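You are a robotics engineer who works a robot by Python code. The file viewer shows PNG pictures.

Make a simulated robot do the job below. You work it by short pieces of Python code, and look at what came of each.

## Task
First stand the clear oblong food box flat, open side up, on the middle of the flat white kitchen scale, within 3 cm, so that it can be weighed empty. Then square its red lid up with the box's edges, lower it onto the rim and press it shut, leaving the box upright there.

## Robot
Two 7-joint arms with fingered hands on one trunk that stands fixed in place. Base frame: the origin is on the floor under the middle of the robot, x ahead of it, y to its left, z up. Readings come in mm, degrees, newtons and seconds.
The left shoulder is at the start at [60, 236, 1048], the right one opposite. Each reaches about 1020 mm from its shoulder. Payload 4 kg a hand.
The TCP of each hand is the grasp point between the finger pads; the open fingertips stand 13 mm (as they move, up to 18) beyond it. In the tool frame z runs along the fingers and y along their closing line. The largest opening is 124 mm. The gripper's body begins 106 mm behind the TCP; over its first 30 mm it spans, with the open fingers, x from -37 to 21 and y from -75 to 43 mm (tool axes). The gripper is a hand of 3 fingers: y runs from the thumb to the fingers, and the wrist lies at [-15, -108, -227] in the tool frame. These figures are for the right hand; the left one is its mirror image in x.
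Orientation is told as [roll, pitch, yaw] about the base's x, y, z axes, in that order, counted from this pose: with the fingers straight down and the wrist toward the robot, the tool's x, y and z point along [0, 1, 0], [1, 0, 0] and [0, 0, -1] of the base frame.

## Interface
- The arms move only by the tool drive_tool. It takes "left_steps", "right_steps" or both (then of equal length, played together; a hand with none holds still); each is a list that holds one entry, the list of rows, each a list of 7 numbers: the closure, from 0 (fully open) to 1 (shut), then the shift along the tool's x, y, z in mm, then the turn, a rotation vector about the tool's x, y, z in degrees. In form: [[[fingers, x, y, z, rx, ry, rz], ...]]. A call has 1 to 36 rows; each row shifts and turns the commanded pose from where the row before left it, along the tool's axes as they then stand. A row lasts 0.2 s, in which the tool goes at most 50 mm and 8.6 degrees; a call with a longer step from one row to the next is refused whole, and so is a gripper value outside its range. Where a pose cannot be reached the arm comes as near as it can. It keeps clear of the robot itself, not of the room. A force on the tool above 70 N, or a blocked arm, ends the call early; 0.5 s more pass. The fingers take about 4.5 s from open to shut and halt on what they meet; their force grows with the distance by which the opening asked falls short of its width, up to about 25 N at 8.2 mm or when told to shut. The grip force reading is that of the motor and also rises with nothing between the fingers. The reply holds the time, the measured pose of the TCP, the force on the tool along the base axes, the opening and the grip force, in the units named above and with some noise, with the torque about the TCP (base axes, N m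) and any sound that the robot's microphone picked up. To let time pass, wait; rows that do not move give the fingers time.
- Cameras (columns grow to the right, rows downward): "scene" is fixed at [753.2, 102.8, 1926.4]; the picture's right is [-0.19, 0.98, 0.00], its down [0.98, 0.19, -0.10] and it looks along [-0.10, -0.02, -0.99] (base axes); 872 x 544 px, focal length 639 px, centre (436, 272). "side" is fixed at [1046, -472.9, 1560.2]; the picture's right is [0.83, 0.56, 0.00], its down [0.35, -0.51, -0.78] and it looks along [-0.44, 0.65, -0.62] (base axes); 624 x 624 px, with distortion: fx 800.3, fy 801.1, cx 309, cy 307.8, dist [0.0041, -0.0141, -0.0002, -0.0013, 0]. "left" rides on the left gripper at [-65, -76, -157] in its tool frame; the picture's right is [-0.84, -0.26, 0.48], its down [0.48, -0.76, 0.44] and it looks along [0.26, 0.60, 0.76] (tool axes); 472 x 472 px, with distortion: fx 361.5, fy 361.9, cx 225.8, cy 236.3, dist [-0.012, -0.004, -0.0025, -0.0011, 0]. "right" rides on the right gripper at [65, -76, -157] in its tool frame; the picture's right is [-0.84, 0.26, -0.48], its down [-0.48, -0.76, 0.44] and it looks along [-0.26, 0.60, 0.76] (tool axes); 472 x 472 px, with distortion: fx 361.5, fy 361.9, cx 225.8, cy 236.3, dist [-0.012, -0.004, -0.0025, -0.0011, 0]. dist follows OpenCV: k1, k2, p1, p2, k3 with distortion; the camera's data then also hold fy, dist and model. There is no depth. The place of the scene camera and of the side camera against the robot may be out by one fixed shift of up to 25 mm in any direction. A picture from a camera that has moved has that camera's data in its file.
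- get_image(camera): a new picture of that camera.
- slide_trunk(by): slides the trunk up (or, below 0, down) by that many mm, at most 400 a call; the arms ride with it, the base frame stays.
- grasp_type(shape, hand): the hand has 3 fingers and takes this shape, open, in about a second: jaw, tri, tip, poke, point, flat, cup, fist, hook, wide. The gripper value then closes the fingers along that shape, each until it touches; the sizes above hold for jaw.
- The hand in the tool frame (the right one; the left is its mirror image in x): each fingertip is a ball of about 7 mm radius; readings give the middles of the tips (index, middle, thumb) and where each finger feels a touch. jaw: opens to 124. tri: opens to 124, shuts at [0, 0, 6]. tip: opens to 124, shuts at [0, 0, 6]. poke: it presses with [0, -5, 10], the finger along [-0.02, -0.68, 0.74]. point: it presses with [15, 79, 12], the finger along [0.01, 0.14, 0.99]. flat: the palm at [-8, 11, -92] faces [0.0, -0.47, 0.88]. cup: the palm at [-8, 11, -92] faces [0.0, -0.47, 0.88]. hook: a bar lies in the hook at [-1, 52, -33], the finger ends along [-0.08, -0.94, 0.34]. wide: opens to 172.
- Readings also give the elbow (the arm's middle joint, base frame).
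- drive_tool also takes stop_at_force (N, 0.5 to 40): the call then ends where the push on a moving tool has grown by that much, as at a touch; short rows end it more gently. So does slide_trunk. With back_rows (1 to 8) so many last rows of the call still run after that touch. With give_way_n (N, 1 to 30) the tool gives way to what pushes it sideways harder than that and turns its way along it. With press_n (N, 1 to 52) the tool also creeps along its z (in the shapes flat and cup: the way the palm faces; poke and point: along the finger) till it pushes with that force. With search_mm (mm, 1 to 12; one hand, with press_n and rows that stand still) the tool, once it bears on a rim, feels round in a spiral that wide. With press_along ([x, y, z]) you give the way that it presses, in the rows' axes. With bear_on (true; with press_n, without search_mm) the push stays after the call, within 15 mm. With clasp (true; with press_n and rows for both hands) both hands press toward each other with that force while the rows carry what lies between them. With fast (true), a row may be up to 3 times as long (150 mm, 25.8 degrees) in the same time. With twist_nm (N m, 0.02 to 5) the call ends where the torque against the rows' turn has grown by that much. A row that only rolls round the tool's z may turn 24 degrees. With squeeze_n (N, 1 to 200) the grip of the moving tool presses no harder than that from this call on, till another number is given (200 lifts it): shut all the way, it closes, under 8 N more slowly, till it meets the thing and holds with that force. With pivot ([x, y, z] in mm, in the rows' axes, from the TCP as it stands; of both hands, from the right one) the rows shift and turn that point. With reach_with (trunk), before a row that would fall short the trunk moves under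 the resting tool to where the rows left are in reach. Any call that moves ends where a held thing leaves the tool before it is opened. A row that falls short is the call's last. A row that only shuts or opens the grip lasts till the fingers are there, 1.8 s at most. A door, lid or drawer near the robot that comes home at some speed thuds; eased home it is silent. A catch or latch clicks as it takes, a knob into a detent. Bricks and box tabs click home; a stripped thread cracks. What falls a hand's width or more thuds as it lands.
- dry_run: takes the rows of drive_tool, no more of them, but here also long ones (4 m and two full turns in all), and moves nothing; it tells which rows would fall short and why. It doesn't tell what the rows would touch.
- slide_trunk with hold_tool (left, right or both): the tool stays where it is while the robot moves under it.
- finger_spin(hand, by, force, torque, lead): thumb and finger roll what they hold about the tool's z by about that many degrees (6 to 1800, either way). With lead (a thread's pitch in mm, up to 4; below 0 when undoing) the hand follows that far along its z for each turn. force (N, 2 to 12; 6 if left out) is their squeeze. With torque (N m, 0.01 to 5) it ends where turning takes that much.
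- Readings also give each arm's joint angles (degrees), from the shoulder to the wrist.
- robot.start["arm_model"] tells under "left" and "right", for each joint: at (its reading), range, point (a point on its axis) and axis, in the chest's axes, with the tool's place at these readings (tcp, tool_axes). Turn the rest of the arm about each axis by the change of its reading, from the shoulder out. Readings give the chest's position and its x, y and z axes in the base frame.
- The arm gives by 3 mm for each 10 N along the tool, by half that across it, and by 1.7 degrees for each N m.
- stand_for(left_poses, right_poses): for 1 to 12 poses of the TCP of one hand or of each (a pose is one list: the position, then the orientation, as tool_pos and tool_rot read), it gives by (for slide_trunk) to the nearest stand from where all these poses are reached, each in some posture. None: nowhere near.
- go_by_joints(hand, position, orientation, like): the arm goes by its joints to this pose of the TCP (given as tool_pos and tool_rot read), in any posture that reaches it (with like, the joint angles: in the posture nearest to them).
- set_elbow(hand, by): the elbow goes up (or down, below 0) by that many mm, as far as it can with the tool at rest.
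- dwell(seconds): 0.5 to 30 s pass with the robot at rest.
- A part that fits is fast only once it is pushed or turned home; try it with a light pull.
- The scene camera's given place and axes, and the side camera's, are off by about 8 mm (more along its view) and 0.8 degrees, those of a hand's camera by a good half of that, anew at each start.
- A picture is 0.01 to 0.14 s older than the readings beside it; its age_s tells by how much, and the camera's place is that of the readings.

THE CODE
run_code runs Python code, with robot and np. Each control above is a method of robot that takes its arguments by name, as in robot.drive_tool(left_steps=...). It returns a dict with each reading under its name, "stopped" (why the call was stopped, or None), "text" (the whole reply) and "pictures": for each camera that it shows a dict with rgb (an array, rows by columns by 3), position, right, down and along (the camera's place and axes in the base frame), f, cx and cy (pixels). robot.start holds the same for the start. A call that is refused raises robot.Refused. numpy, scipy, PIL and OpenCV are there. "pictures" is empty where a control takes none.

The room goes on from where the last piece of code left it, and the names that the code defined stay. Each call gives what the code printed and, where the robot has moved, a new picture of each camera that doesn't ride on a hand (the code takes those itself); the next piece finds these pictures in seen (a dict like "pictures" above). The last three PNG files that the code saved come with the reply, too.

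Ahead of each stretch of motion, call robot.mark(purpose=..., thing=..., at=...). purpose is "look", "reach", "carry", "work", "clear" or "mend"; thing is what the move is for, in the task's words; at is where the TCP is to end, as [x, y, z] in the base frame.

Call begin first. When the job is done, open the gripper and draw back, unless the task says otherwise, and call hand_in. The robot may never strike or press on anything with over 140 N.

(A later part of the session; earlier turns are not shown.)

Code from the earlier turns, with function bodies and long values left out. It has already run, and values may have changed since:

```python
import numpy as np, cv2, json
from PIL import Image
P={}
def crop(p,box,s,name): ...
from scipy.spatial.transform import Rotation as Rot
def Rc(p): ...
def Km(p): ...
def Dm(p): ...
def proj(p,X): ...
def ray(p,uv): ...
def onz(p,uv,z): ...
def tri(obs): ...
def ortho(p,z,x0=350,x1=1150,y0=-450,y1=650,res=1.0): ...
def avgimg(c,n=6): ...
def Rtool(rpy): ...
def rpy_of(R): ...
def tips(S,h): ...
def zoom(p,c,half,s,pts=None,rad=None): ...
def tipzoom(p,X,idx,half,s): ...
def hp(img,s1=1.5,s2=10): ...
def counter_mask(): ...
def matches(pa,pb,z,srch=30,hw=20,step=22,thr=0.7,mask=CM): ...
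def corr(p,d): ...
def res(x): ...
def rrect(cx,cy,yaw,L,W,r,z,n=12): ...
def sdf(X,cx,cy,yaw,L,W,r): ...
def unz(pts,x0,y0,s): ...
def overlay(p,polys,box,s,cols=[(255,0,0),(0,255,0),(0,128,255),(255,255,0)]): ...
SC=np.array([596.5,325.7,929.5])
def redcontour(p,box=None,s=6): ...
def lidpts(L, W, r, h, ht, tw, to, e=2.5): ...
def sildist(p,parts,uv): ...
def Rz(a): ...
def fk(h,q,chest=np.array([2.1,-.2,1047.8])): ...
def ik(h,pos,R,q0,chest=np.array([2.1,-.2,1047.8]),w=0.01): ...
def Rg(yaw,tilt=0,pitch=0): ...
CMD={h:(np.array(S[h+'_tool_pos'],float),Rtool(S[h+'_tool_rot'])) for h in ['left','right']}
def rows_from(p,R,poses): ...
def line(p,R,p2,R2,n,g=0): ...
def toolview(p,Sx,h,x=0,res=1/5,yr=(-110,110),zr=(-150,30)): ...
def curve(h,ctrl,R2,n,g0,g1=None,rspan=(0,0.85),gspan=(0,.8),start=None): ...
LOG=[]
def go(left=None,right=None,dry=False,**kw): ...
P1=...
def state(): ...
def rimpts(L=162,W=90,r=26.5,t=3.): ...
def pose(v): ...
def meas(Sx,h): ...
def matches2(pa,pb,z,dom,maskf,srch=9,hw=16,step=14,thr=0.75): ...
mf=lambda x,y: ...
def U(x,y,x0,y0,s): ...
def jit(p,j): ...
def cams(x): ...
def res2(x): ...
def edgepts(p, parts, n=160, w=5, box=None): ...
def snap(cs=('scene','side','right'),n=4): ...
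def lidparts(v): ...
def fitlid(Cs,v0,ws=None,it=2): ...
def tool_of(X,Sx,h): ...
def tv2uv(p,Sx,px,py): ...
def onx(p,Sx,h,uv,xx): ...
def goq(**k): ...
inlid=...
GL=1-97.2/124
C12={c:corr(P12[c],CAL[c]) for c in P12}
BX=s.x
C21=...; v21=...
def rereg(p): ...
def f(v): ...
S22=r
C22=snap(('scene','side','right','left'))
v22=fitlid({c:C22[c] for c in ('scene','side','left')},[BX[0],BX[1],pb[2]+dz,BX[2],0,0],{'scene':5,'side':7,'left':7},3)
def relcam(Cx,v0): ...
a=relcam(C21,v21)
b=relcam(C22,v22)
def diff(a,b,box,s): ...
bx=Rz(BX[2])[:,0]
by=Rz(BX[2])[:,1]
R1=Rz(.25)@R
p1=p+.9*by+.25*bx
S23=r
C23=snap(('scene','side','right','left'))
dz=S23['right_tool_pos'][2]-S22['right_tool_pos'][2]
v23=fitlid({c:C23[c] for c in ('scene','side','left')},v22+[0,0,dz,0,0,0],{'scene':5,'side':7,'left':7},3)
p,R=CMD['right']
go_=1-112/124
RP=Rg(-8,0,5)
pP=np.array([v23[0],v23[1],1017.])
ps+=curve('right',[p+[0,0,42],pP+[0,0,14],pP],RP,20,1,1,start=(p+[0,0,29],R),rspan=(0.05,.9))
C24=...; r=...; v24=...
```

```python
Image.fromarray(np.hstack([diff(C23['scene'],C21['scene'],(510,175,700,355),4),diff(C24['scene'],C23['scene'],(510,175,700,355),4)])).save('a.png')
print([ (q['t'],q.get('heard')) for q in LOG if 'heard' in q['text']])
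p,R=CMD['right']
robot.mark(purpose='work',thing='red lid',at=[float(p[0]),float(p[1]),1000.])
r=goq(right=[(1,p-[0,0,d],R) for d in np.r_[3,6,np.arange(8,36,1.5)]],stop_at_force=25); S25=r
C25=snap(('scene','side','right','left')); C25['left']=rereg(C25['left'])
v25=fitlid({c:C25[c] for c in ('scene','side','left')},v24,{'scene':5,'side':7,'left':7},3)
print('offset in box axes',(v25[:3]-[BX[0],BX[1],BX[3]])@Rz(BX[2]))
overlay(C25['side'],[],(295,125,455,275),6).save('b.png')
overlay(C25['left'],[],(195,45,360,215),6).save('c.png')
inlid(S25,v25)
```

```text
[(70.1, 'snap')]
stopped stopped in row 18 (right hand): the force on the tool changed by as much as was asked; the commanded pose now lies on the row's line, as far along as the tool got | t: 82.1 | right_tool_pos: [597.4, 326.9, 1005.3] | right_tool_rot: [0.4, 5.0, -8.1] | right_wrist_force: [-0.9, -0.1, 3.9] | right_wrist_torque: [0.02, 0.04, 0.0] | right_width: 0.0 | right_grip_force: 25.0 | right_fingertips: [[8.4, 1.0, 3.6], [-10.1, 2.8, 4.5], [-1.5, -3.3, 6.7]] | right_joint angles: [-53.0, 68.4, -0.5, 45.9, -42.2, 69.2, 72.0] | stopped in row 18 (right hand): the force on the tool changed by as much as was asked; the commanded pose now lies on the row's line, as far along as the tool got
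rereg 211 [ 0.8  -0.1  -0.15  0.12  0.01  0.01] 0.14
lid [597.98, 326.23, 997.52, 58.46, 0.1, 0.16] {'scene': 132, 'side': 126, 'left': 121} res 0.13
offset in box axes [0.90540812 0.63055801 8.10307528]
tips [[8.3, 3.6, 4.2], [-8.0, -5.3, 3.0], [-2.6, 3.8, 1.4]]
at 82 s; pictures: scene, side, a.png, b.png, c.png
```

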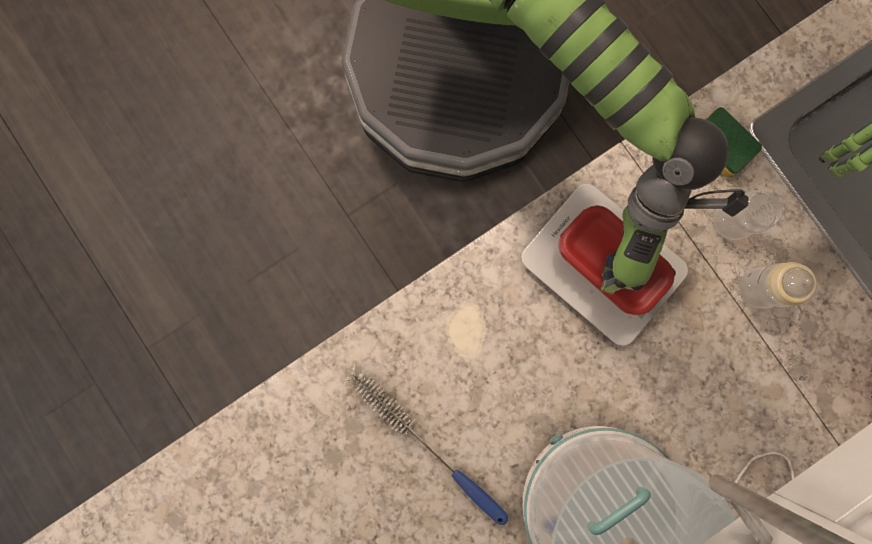

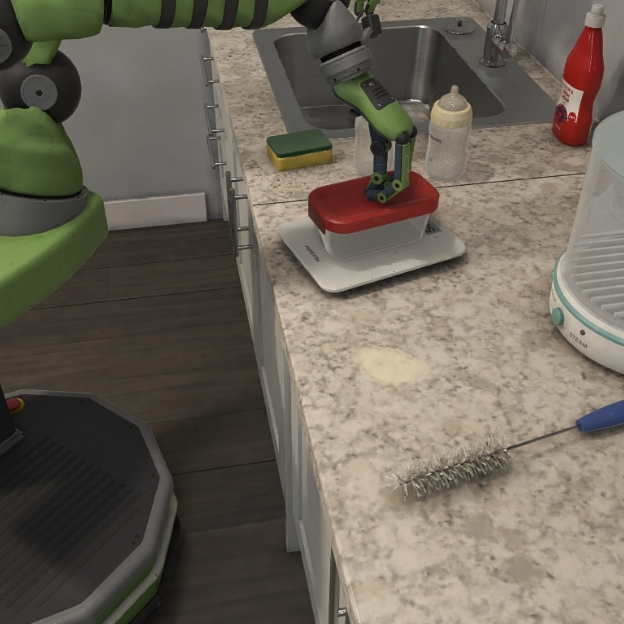

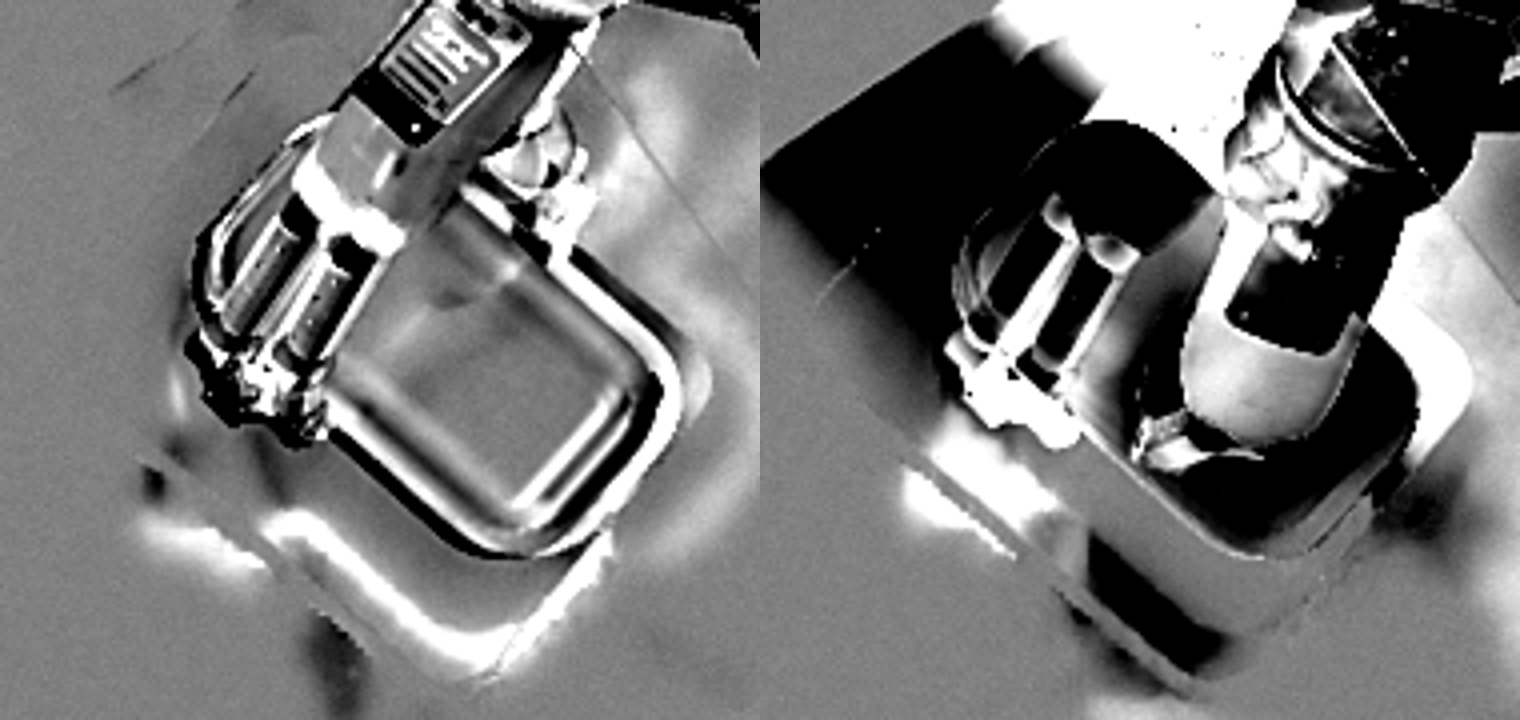

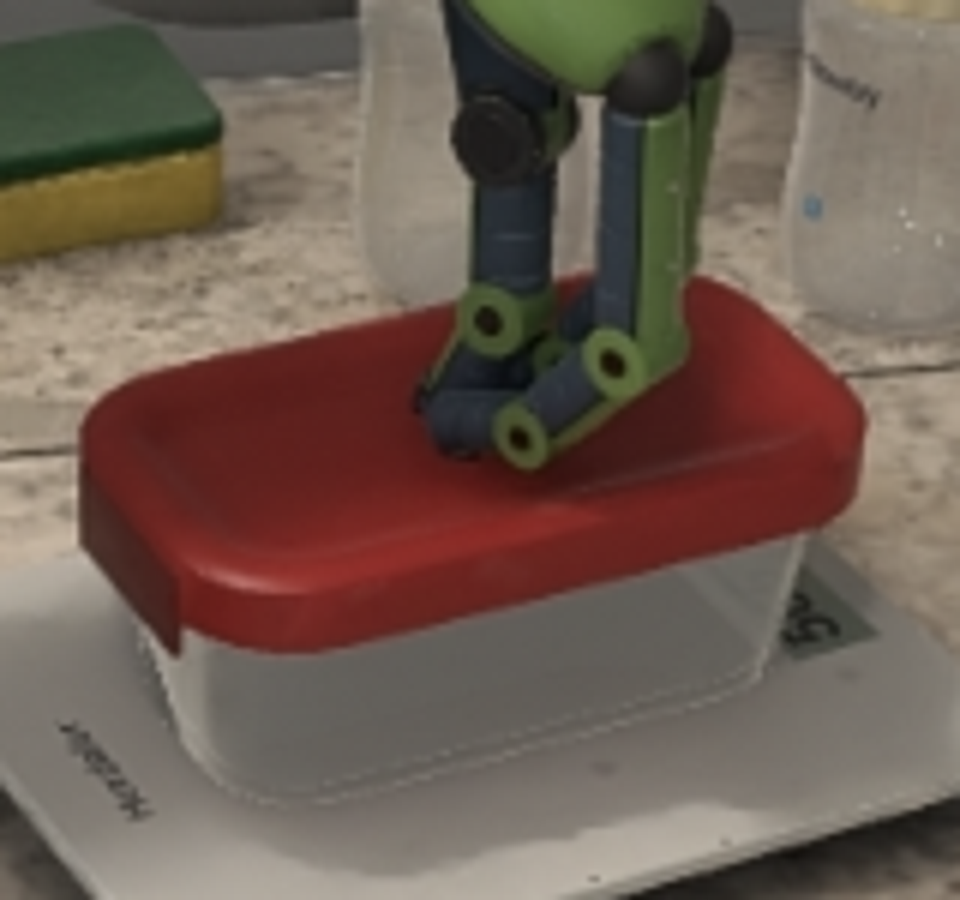

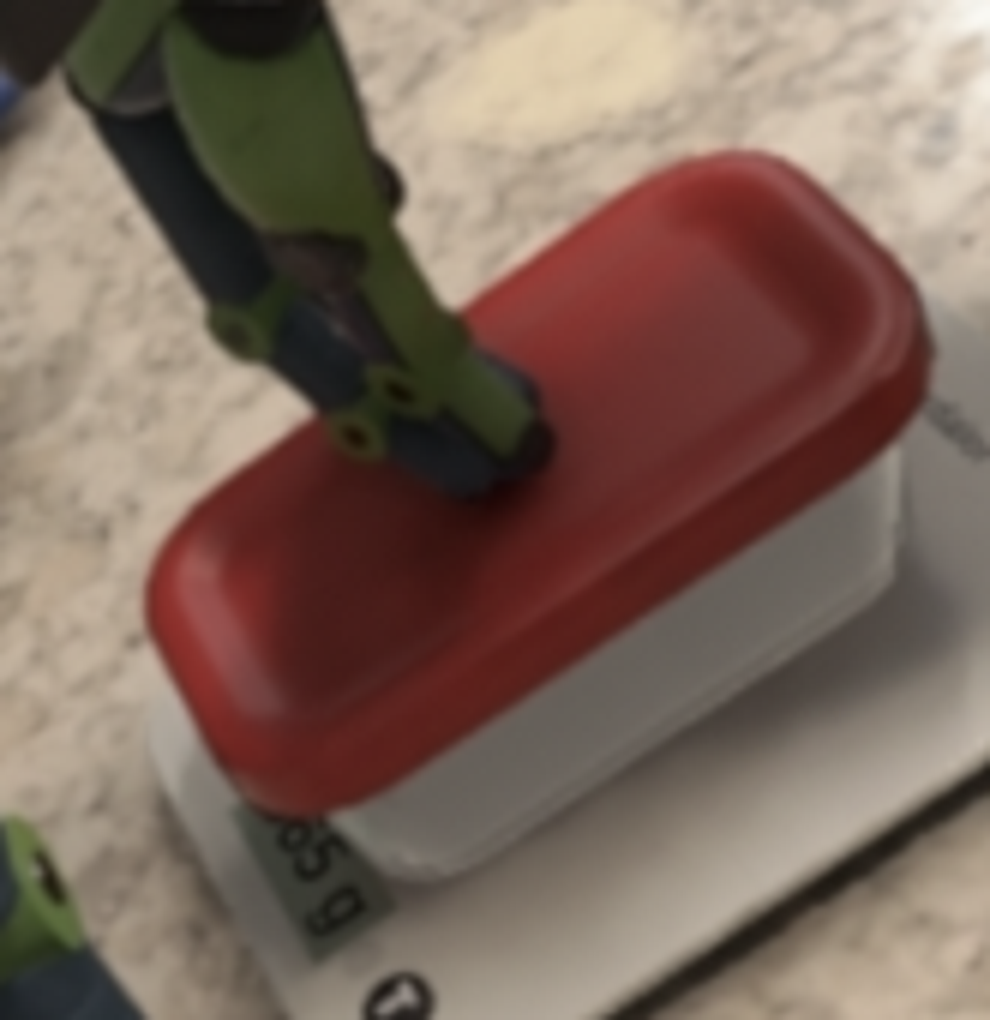

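```python
p,R=CMD['right']
robot.mark(purpose='work',thing='red lid',at=[float(p[0]),float(p[1]),1000.])
r=goq(right=[(1,p,R)]*8,press_n=40,press_along=[float(v) for v in R.T@[0,0,-1]]); S26=r
C26=snap(('scene','side','right','left')); C26['left']=rereg(C26['left'])
v26=fitlid({c:C26[c] for c in ('scene','side','left')},v25,{'scene':5,'side':7,'left':7},3)
print('offset in box axes',(v26[:3]-[BX[0],BX[1],BX[3]])@Rz(BX[2]))
overlay(C26['side'],[],(295,125,455,275),6).save('b.png')
overlay(C26['left'],[],(195,45,360,215),6).save('c.png')
overlay(C26['right'],[],(0,0,472,472),2).save('a.png')
inlid(S26,v26)
```

```text
stopped None | t: 84.3 | right_tool_pos: [596.6, 326.0, 1004.0] | right_tool_rot: [0.6, 4.3, -8.0] | right_wrist_force: [0.7, 1.0, 40.6] | right_mean force: [-0.48, 0.36, 30.3] | right_wrist_torque: [-0.14, 0.09, 0.02] | right_width: 0.0 | right_grip_force: 25.8 | right_fingertips: [[7.4, 0.3, 3.1], [-8.5, 2.9, 3.6], [-1.8, -4.1, 6.2]] | right_touch: [-, -, [-1.1, -2.7, 6.9]] | right_joint angles: [-53.1, 68.5, -0.9, 46.3, -42.4, 68.4, 72.5]
rereg 205 [-0.16  1.45 -0.17  0.09 -0.04 -0.  ] 0.14
lid [598.5, 325.94, 997.43, 58.44, 0.09, 0.13] {'scene': 130, 'side': 127, 'left': 124} res 0.15
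offset in box axes [0.91919937 0.03762292 8.01001413]
tips [[5.9, 4.6, 3.5], [-7.7, -4.1, 2.7], [-4.4, 5.1, 0.7]]
touch [None, None, [-3.2, 4.2, -0.1]]
at 84 s; pictures: scene, side, b.png, c.png, a.png
```

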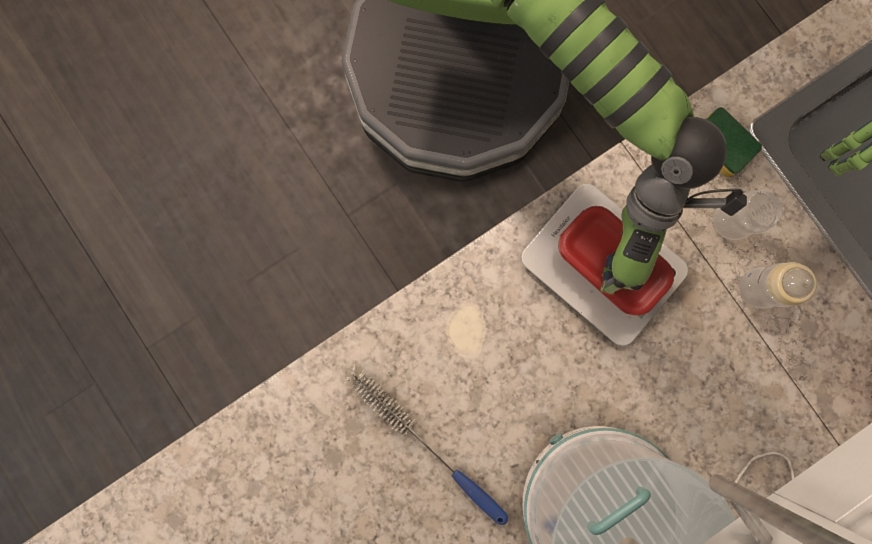

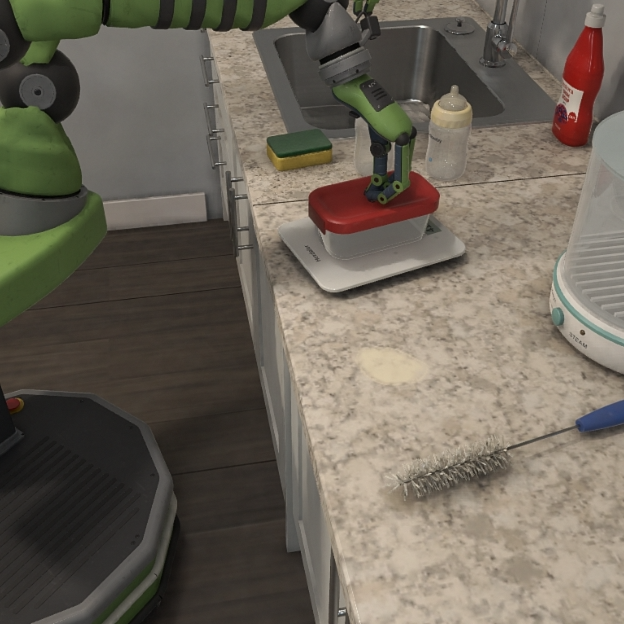

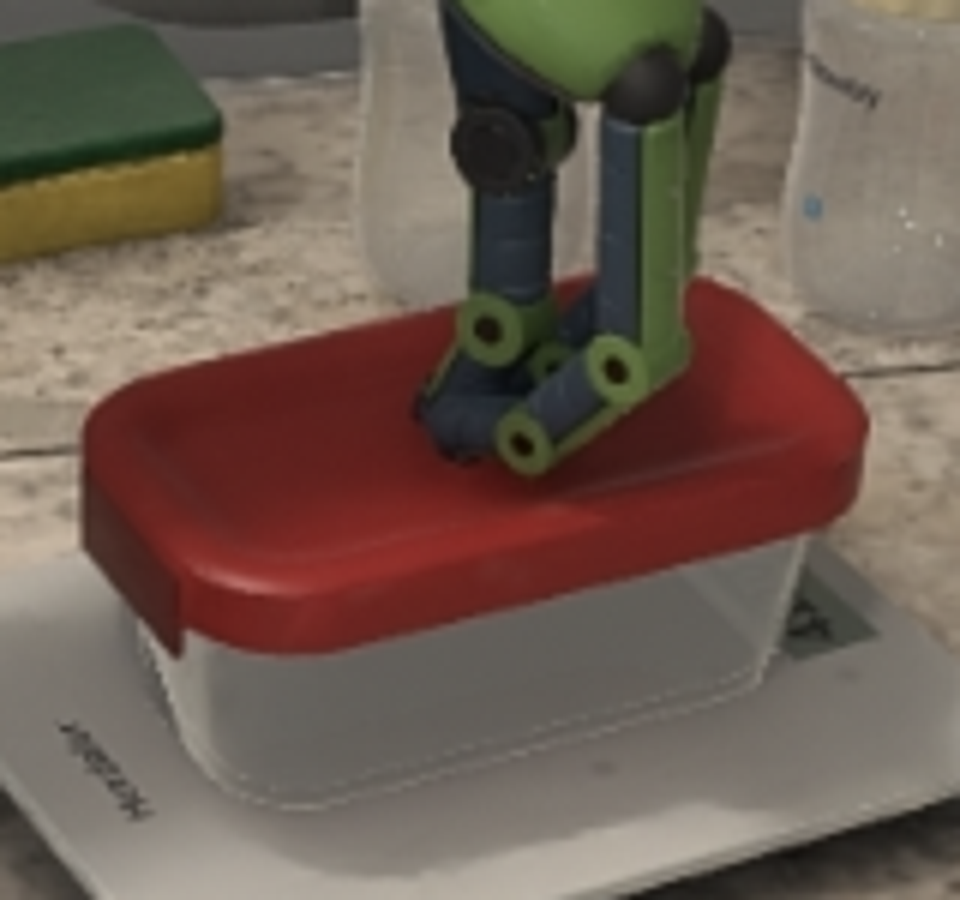

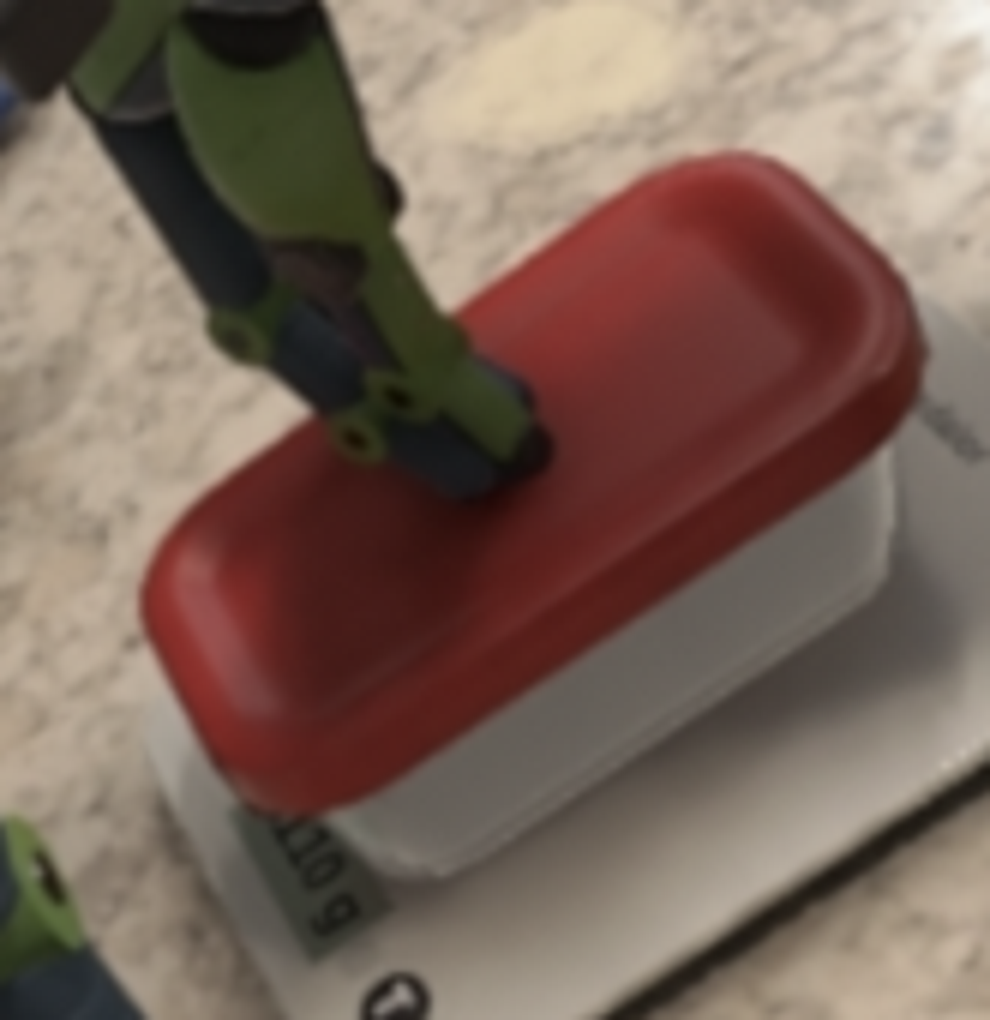

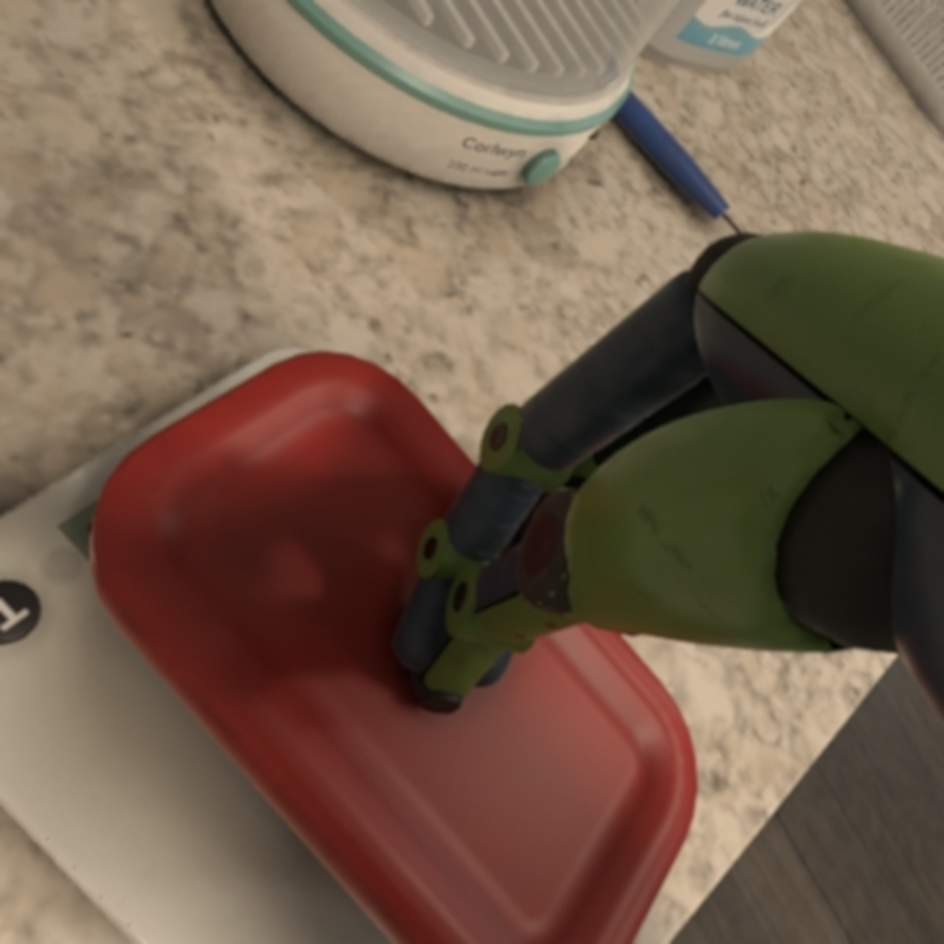

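```python
p,R=CMD['right']; endp=np.array([560.,90.,1150.])
robot.mark(purpose='clear',thing='red lid',at=[560.,90.,1140.])
ps=[(1,p+[0,0,d],R) for d in (5,13,24,37)]
ps+=curve('right',[p+[0,0,120],[575,220,1150],endp],Rg(0),20,0,0,start=(p+[0,0,37],R))
r=go(right=ps,dry=True)
if 'every row is in reach' in r['text']:
    r=goq(right=ps); S27=r
    C27=snap(('scene','side','left'),8); C27['left']=rereg(C27['left'])
    v27=fitlid(C27,v26,None,3)
    print('lid above rim',v27[2]-BX[3],'from scale middle',np.linalg.norm(v27[:2]-SC[:2]))
    Xb=rrect(v27[0],v27[1],v27[3],138,66,16,930)
    Image.fromarray(np.hstack([np.array(overlay(C27['side'],q,(295,150,455,275),6)) for q in ([],[Xb])])).save('b.png')
    overlay(C27['left'],[],(195,45,410,245),5).save('c.png')
    # did the box follow the lid's small shifts?
    def boxshift(A,B):
        out=[]
        for (x0,y0,x1,y1) in [(318,238,350,262),(350,244,400,260),(400,226,430,250)]:
            a=hp(A['side']['rgb'],.8,2.5);b=hp(B['side']['rgb'],.8,2.5)
            gy,gx=np.gradient((a+b)/2); s_=np.s_[y0:y1,x0:x1]; out.append((np.c_[gx[s_].ravel(),gy[s_].ravel()],(a-b)[s_].ravel()))
        d=np.linalg.lstsq(np.vstack([o[0] for o in out[:2]]),np.concatenate([o[1] for o in out[:2]]),rcond=None)[0]
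        X=onz(A['side'],[(345,252),(345+d[0],252+d[1])],931); return ((X[1]-X[0])@Rz(BX[2]))[:2].round(2)
    for A,B,va,vb in [(C23,C24,v23,v24),(C24,C25,v24,v25),(C25,C26,v25,v26),(C26,C27,v26,v27)]:
        print('box',boxshift(A,B),'lid',((vb[:3]-va[:3])@Rz(BX[2]))[:2].round(2))
```

```text
right max step 19.9 0.7
every row is in reach
right fingertips at the last pose, as now bent (base frame): [[563.0, 97.0, 1126.0], [566.0, 81.0, 1125.0], [559.0, 88.0, 1123.0]]
stopped None | t: 89.8 | right_tool_pos: [561.9, 90.8, 1129.0] | right_tool_rot: [-0.5, 0.8, -0.1] | right_wrist_force: [0.6, 0.7, 0.2] | right_wrist_torque: [0.03, 0.01, 0.0] | right_width: 116.2 | right_grip_force: 0.1 | right_fingertips: [[8.3, 69.3, 4.8], [-8.5, 68.8, 4.6], [0.5, -69.5, 1.6]] | right_joint angles: [-47.0, 27.7, -2.4, 91.7, -47.1, 55.3, 64.2]
rereg 383 [-0.15 -0.24  0.39  0.11 -0.    0.02] 0.11
lid [598.72, 325.85, 997.57, 58.42, 0.01, 0.09] {'scene': 160, 'side': 155, 'left': 154} res 0.11
lid above rim 8.153305107122378 from scale middle 2.2298151993995696
box [0.09 0.25] lid [0.58 0.58]
box [ 0.31 -0.55] lid [ 0.32 -0.61]
box [-0.04 -0.58] lid [ 0.01 -0.59]
box [ 0.54 -0.09] lid [ 0.04 -0.24]
at 93 s; pictures: scene, side, b.png, c.png
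```

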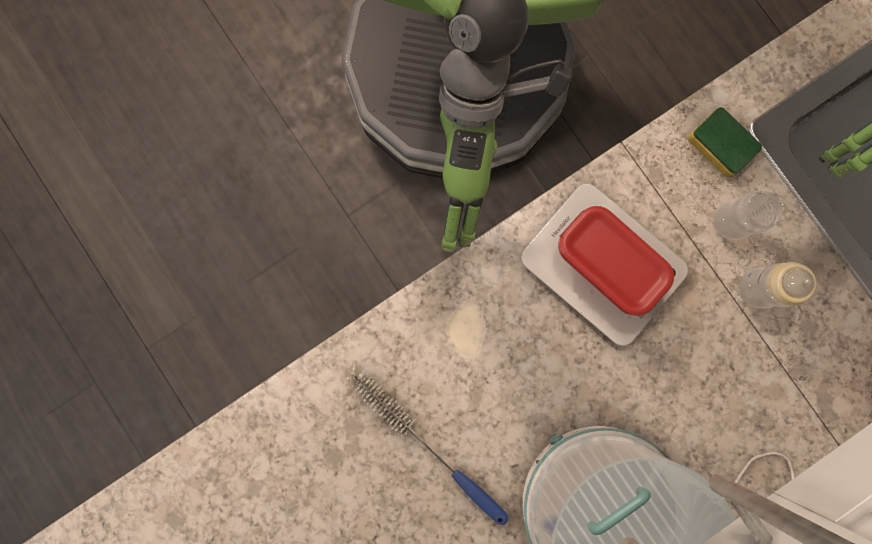

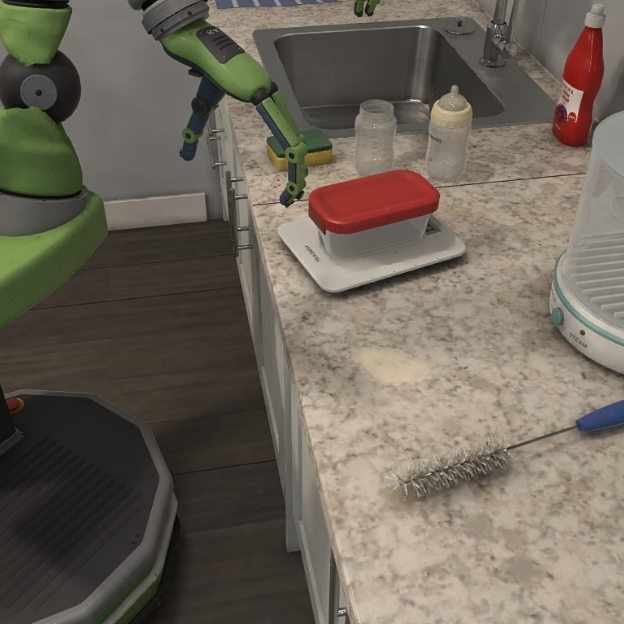

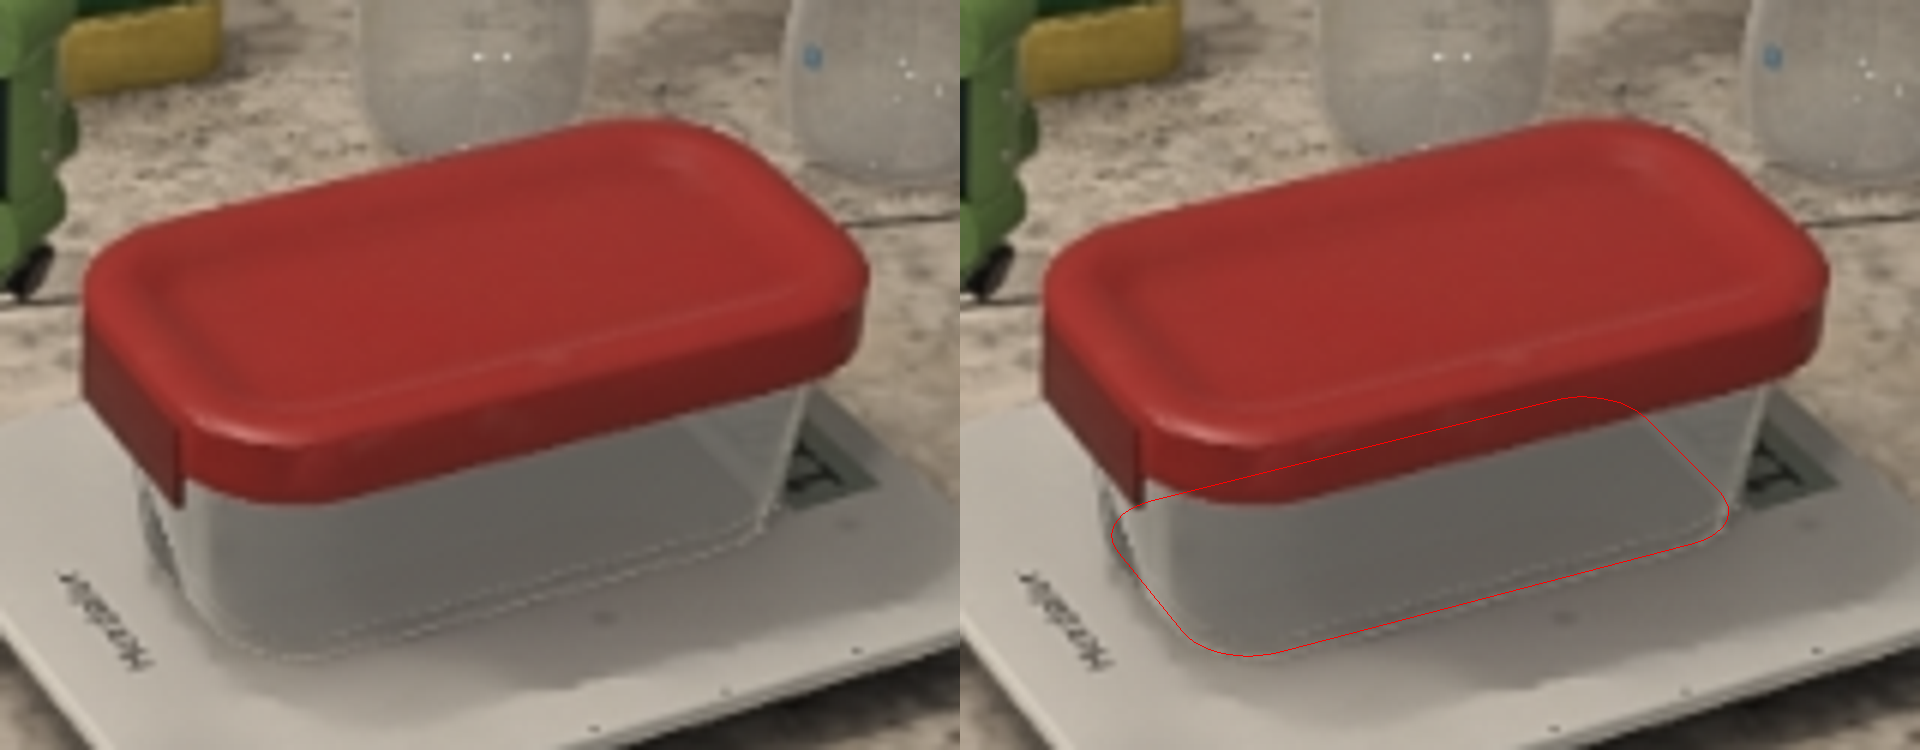

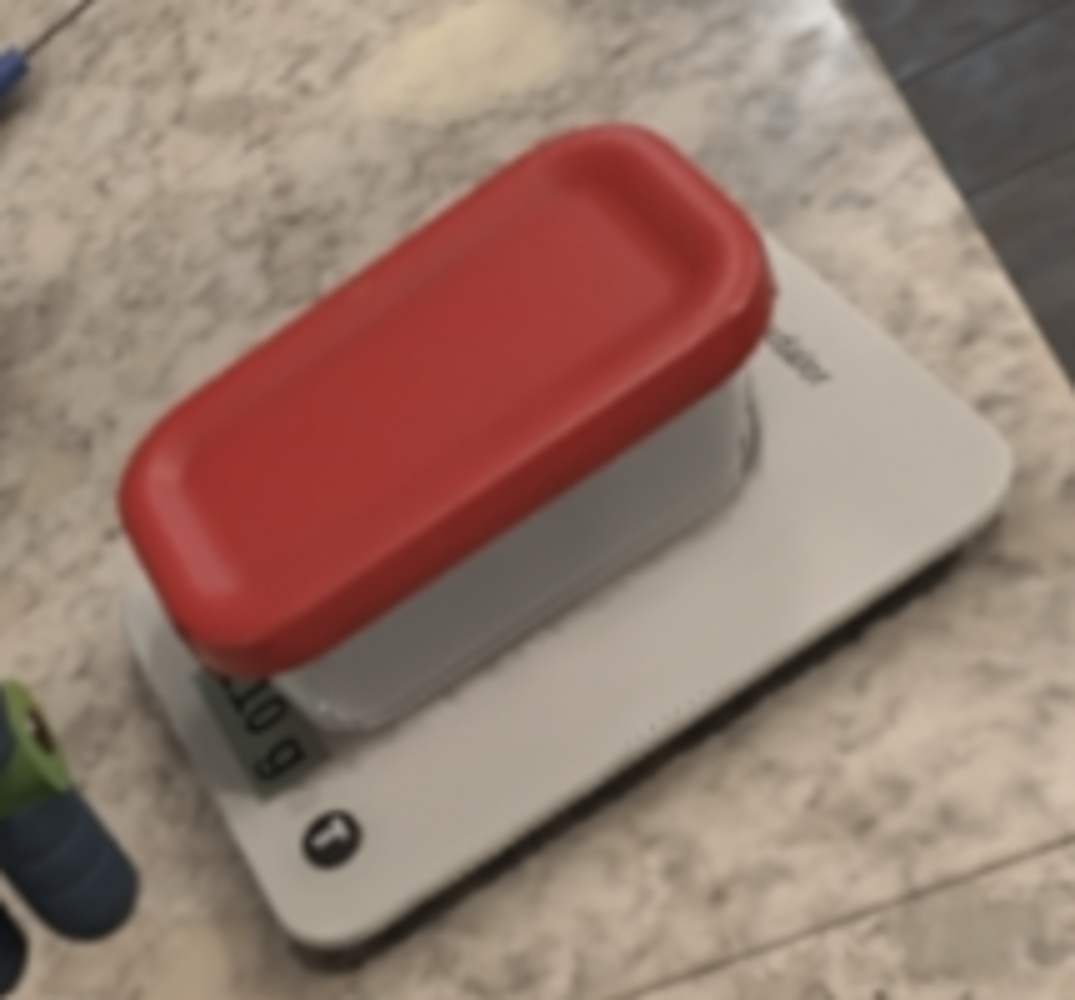

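Request:
hand_in()

```text
Handed in.
```

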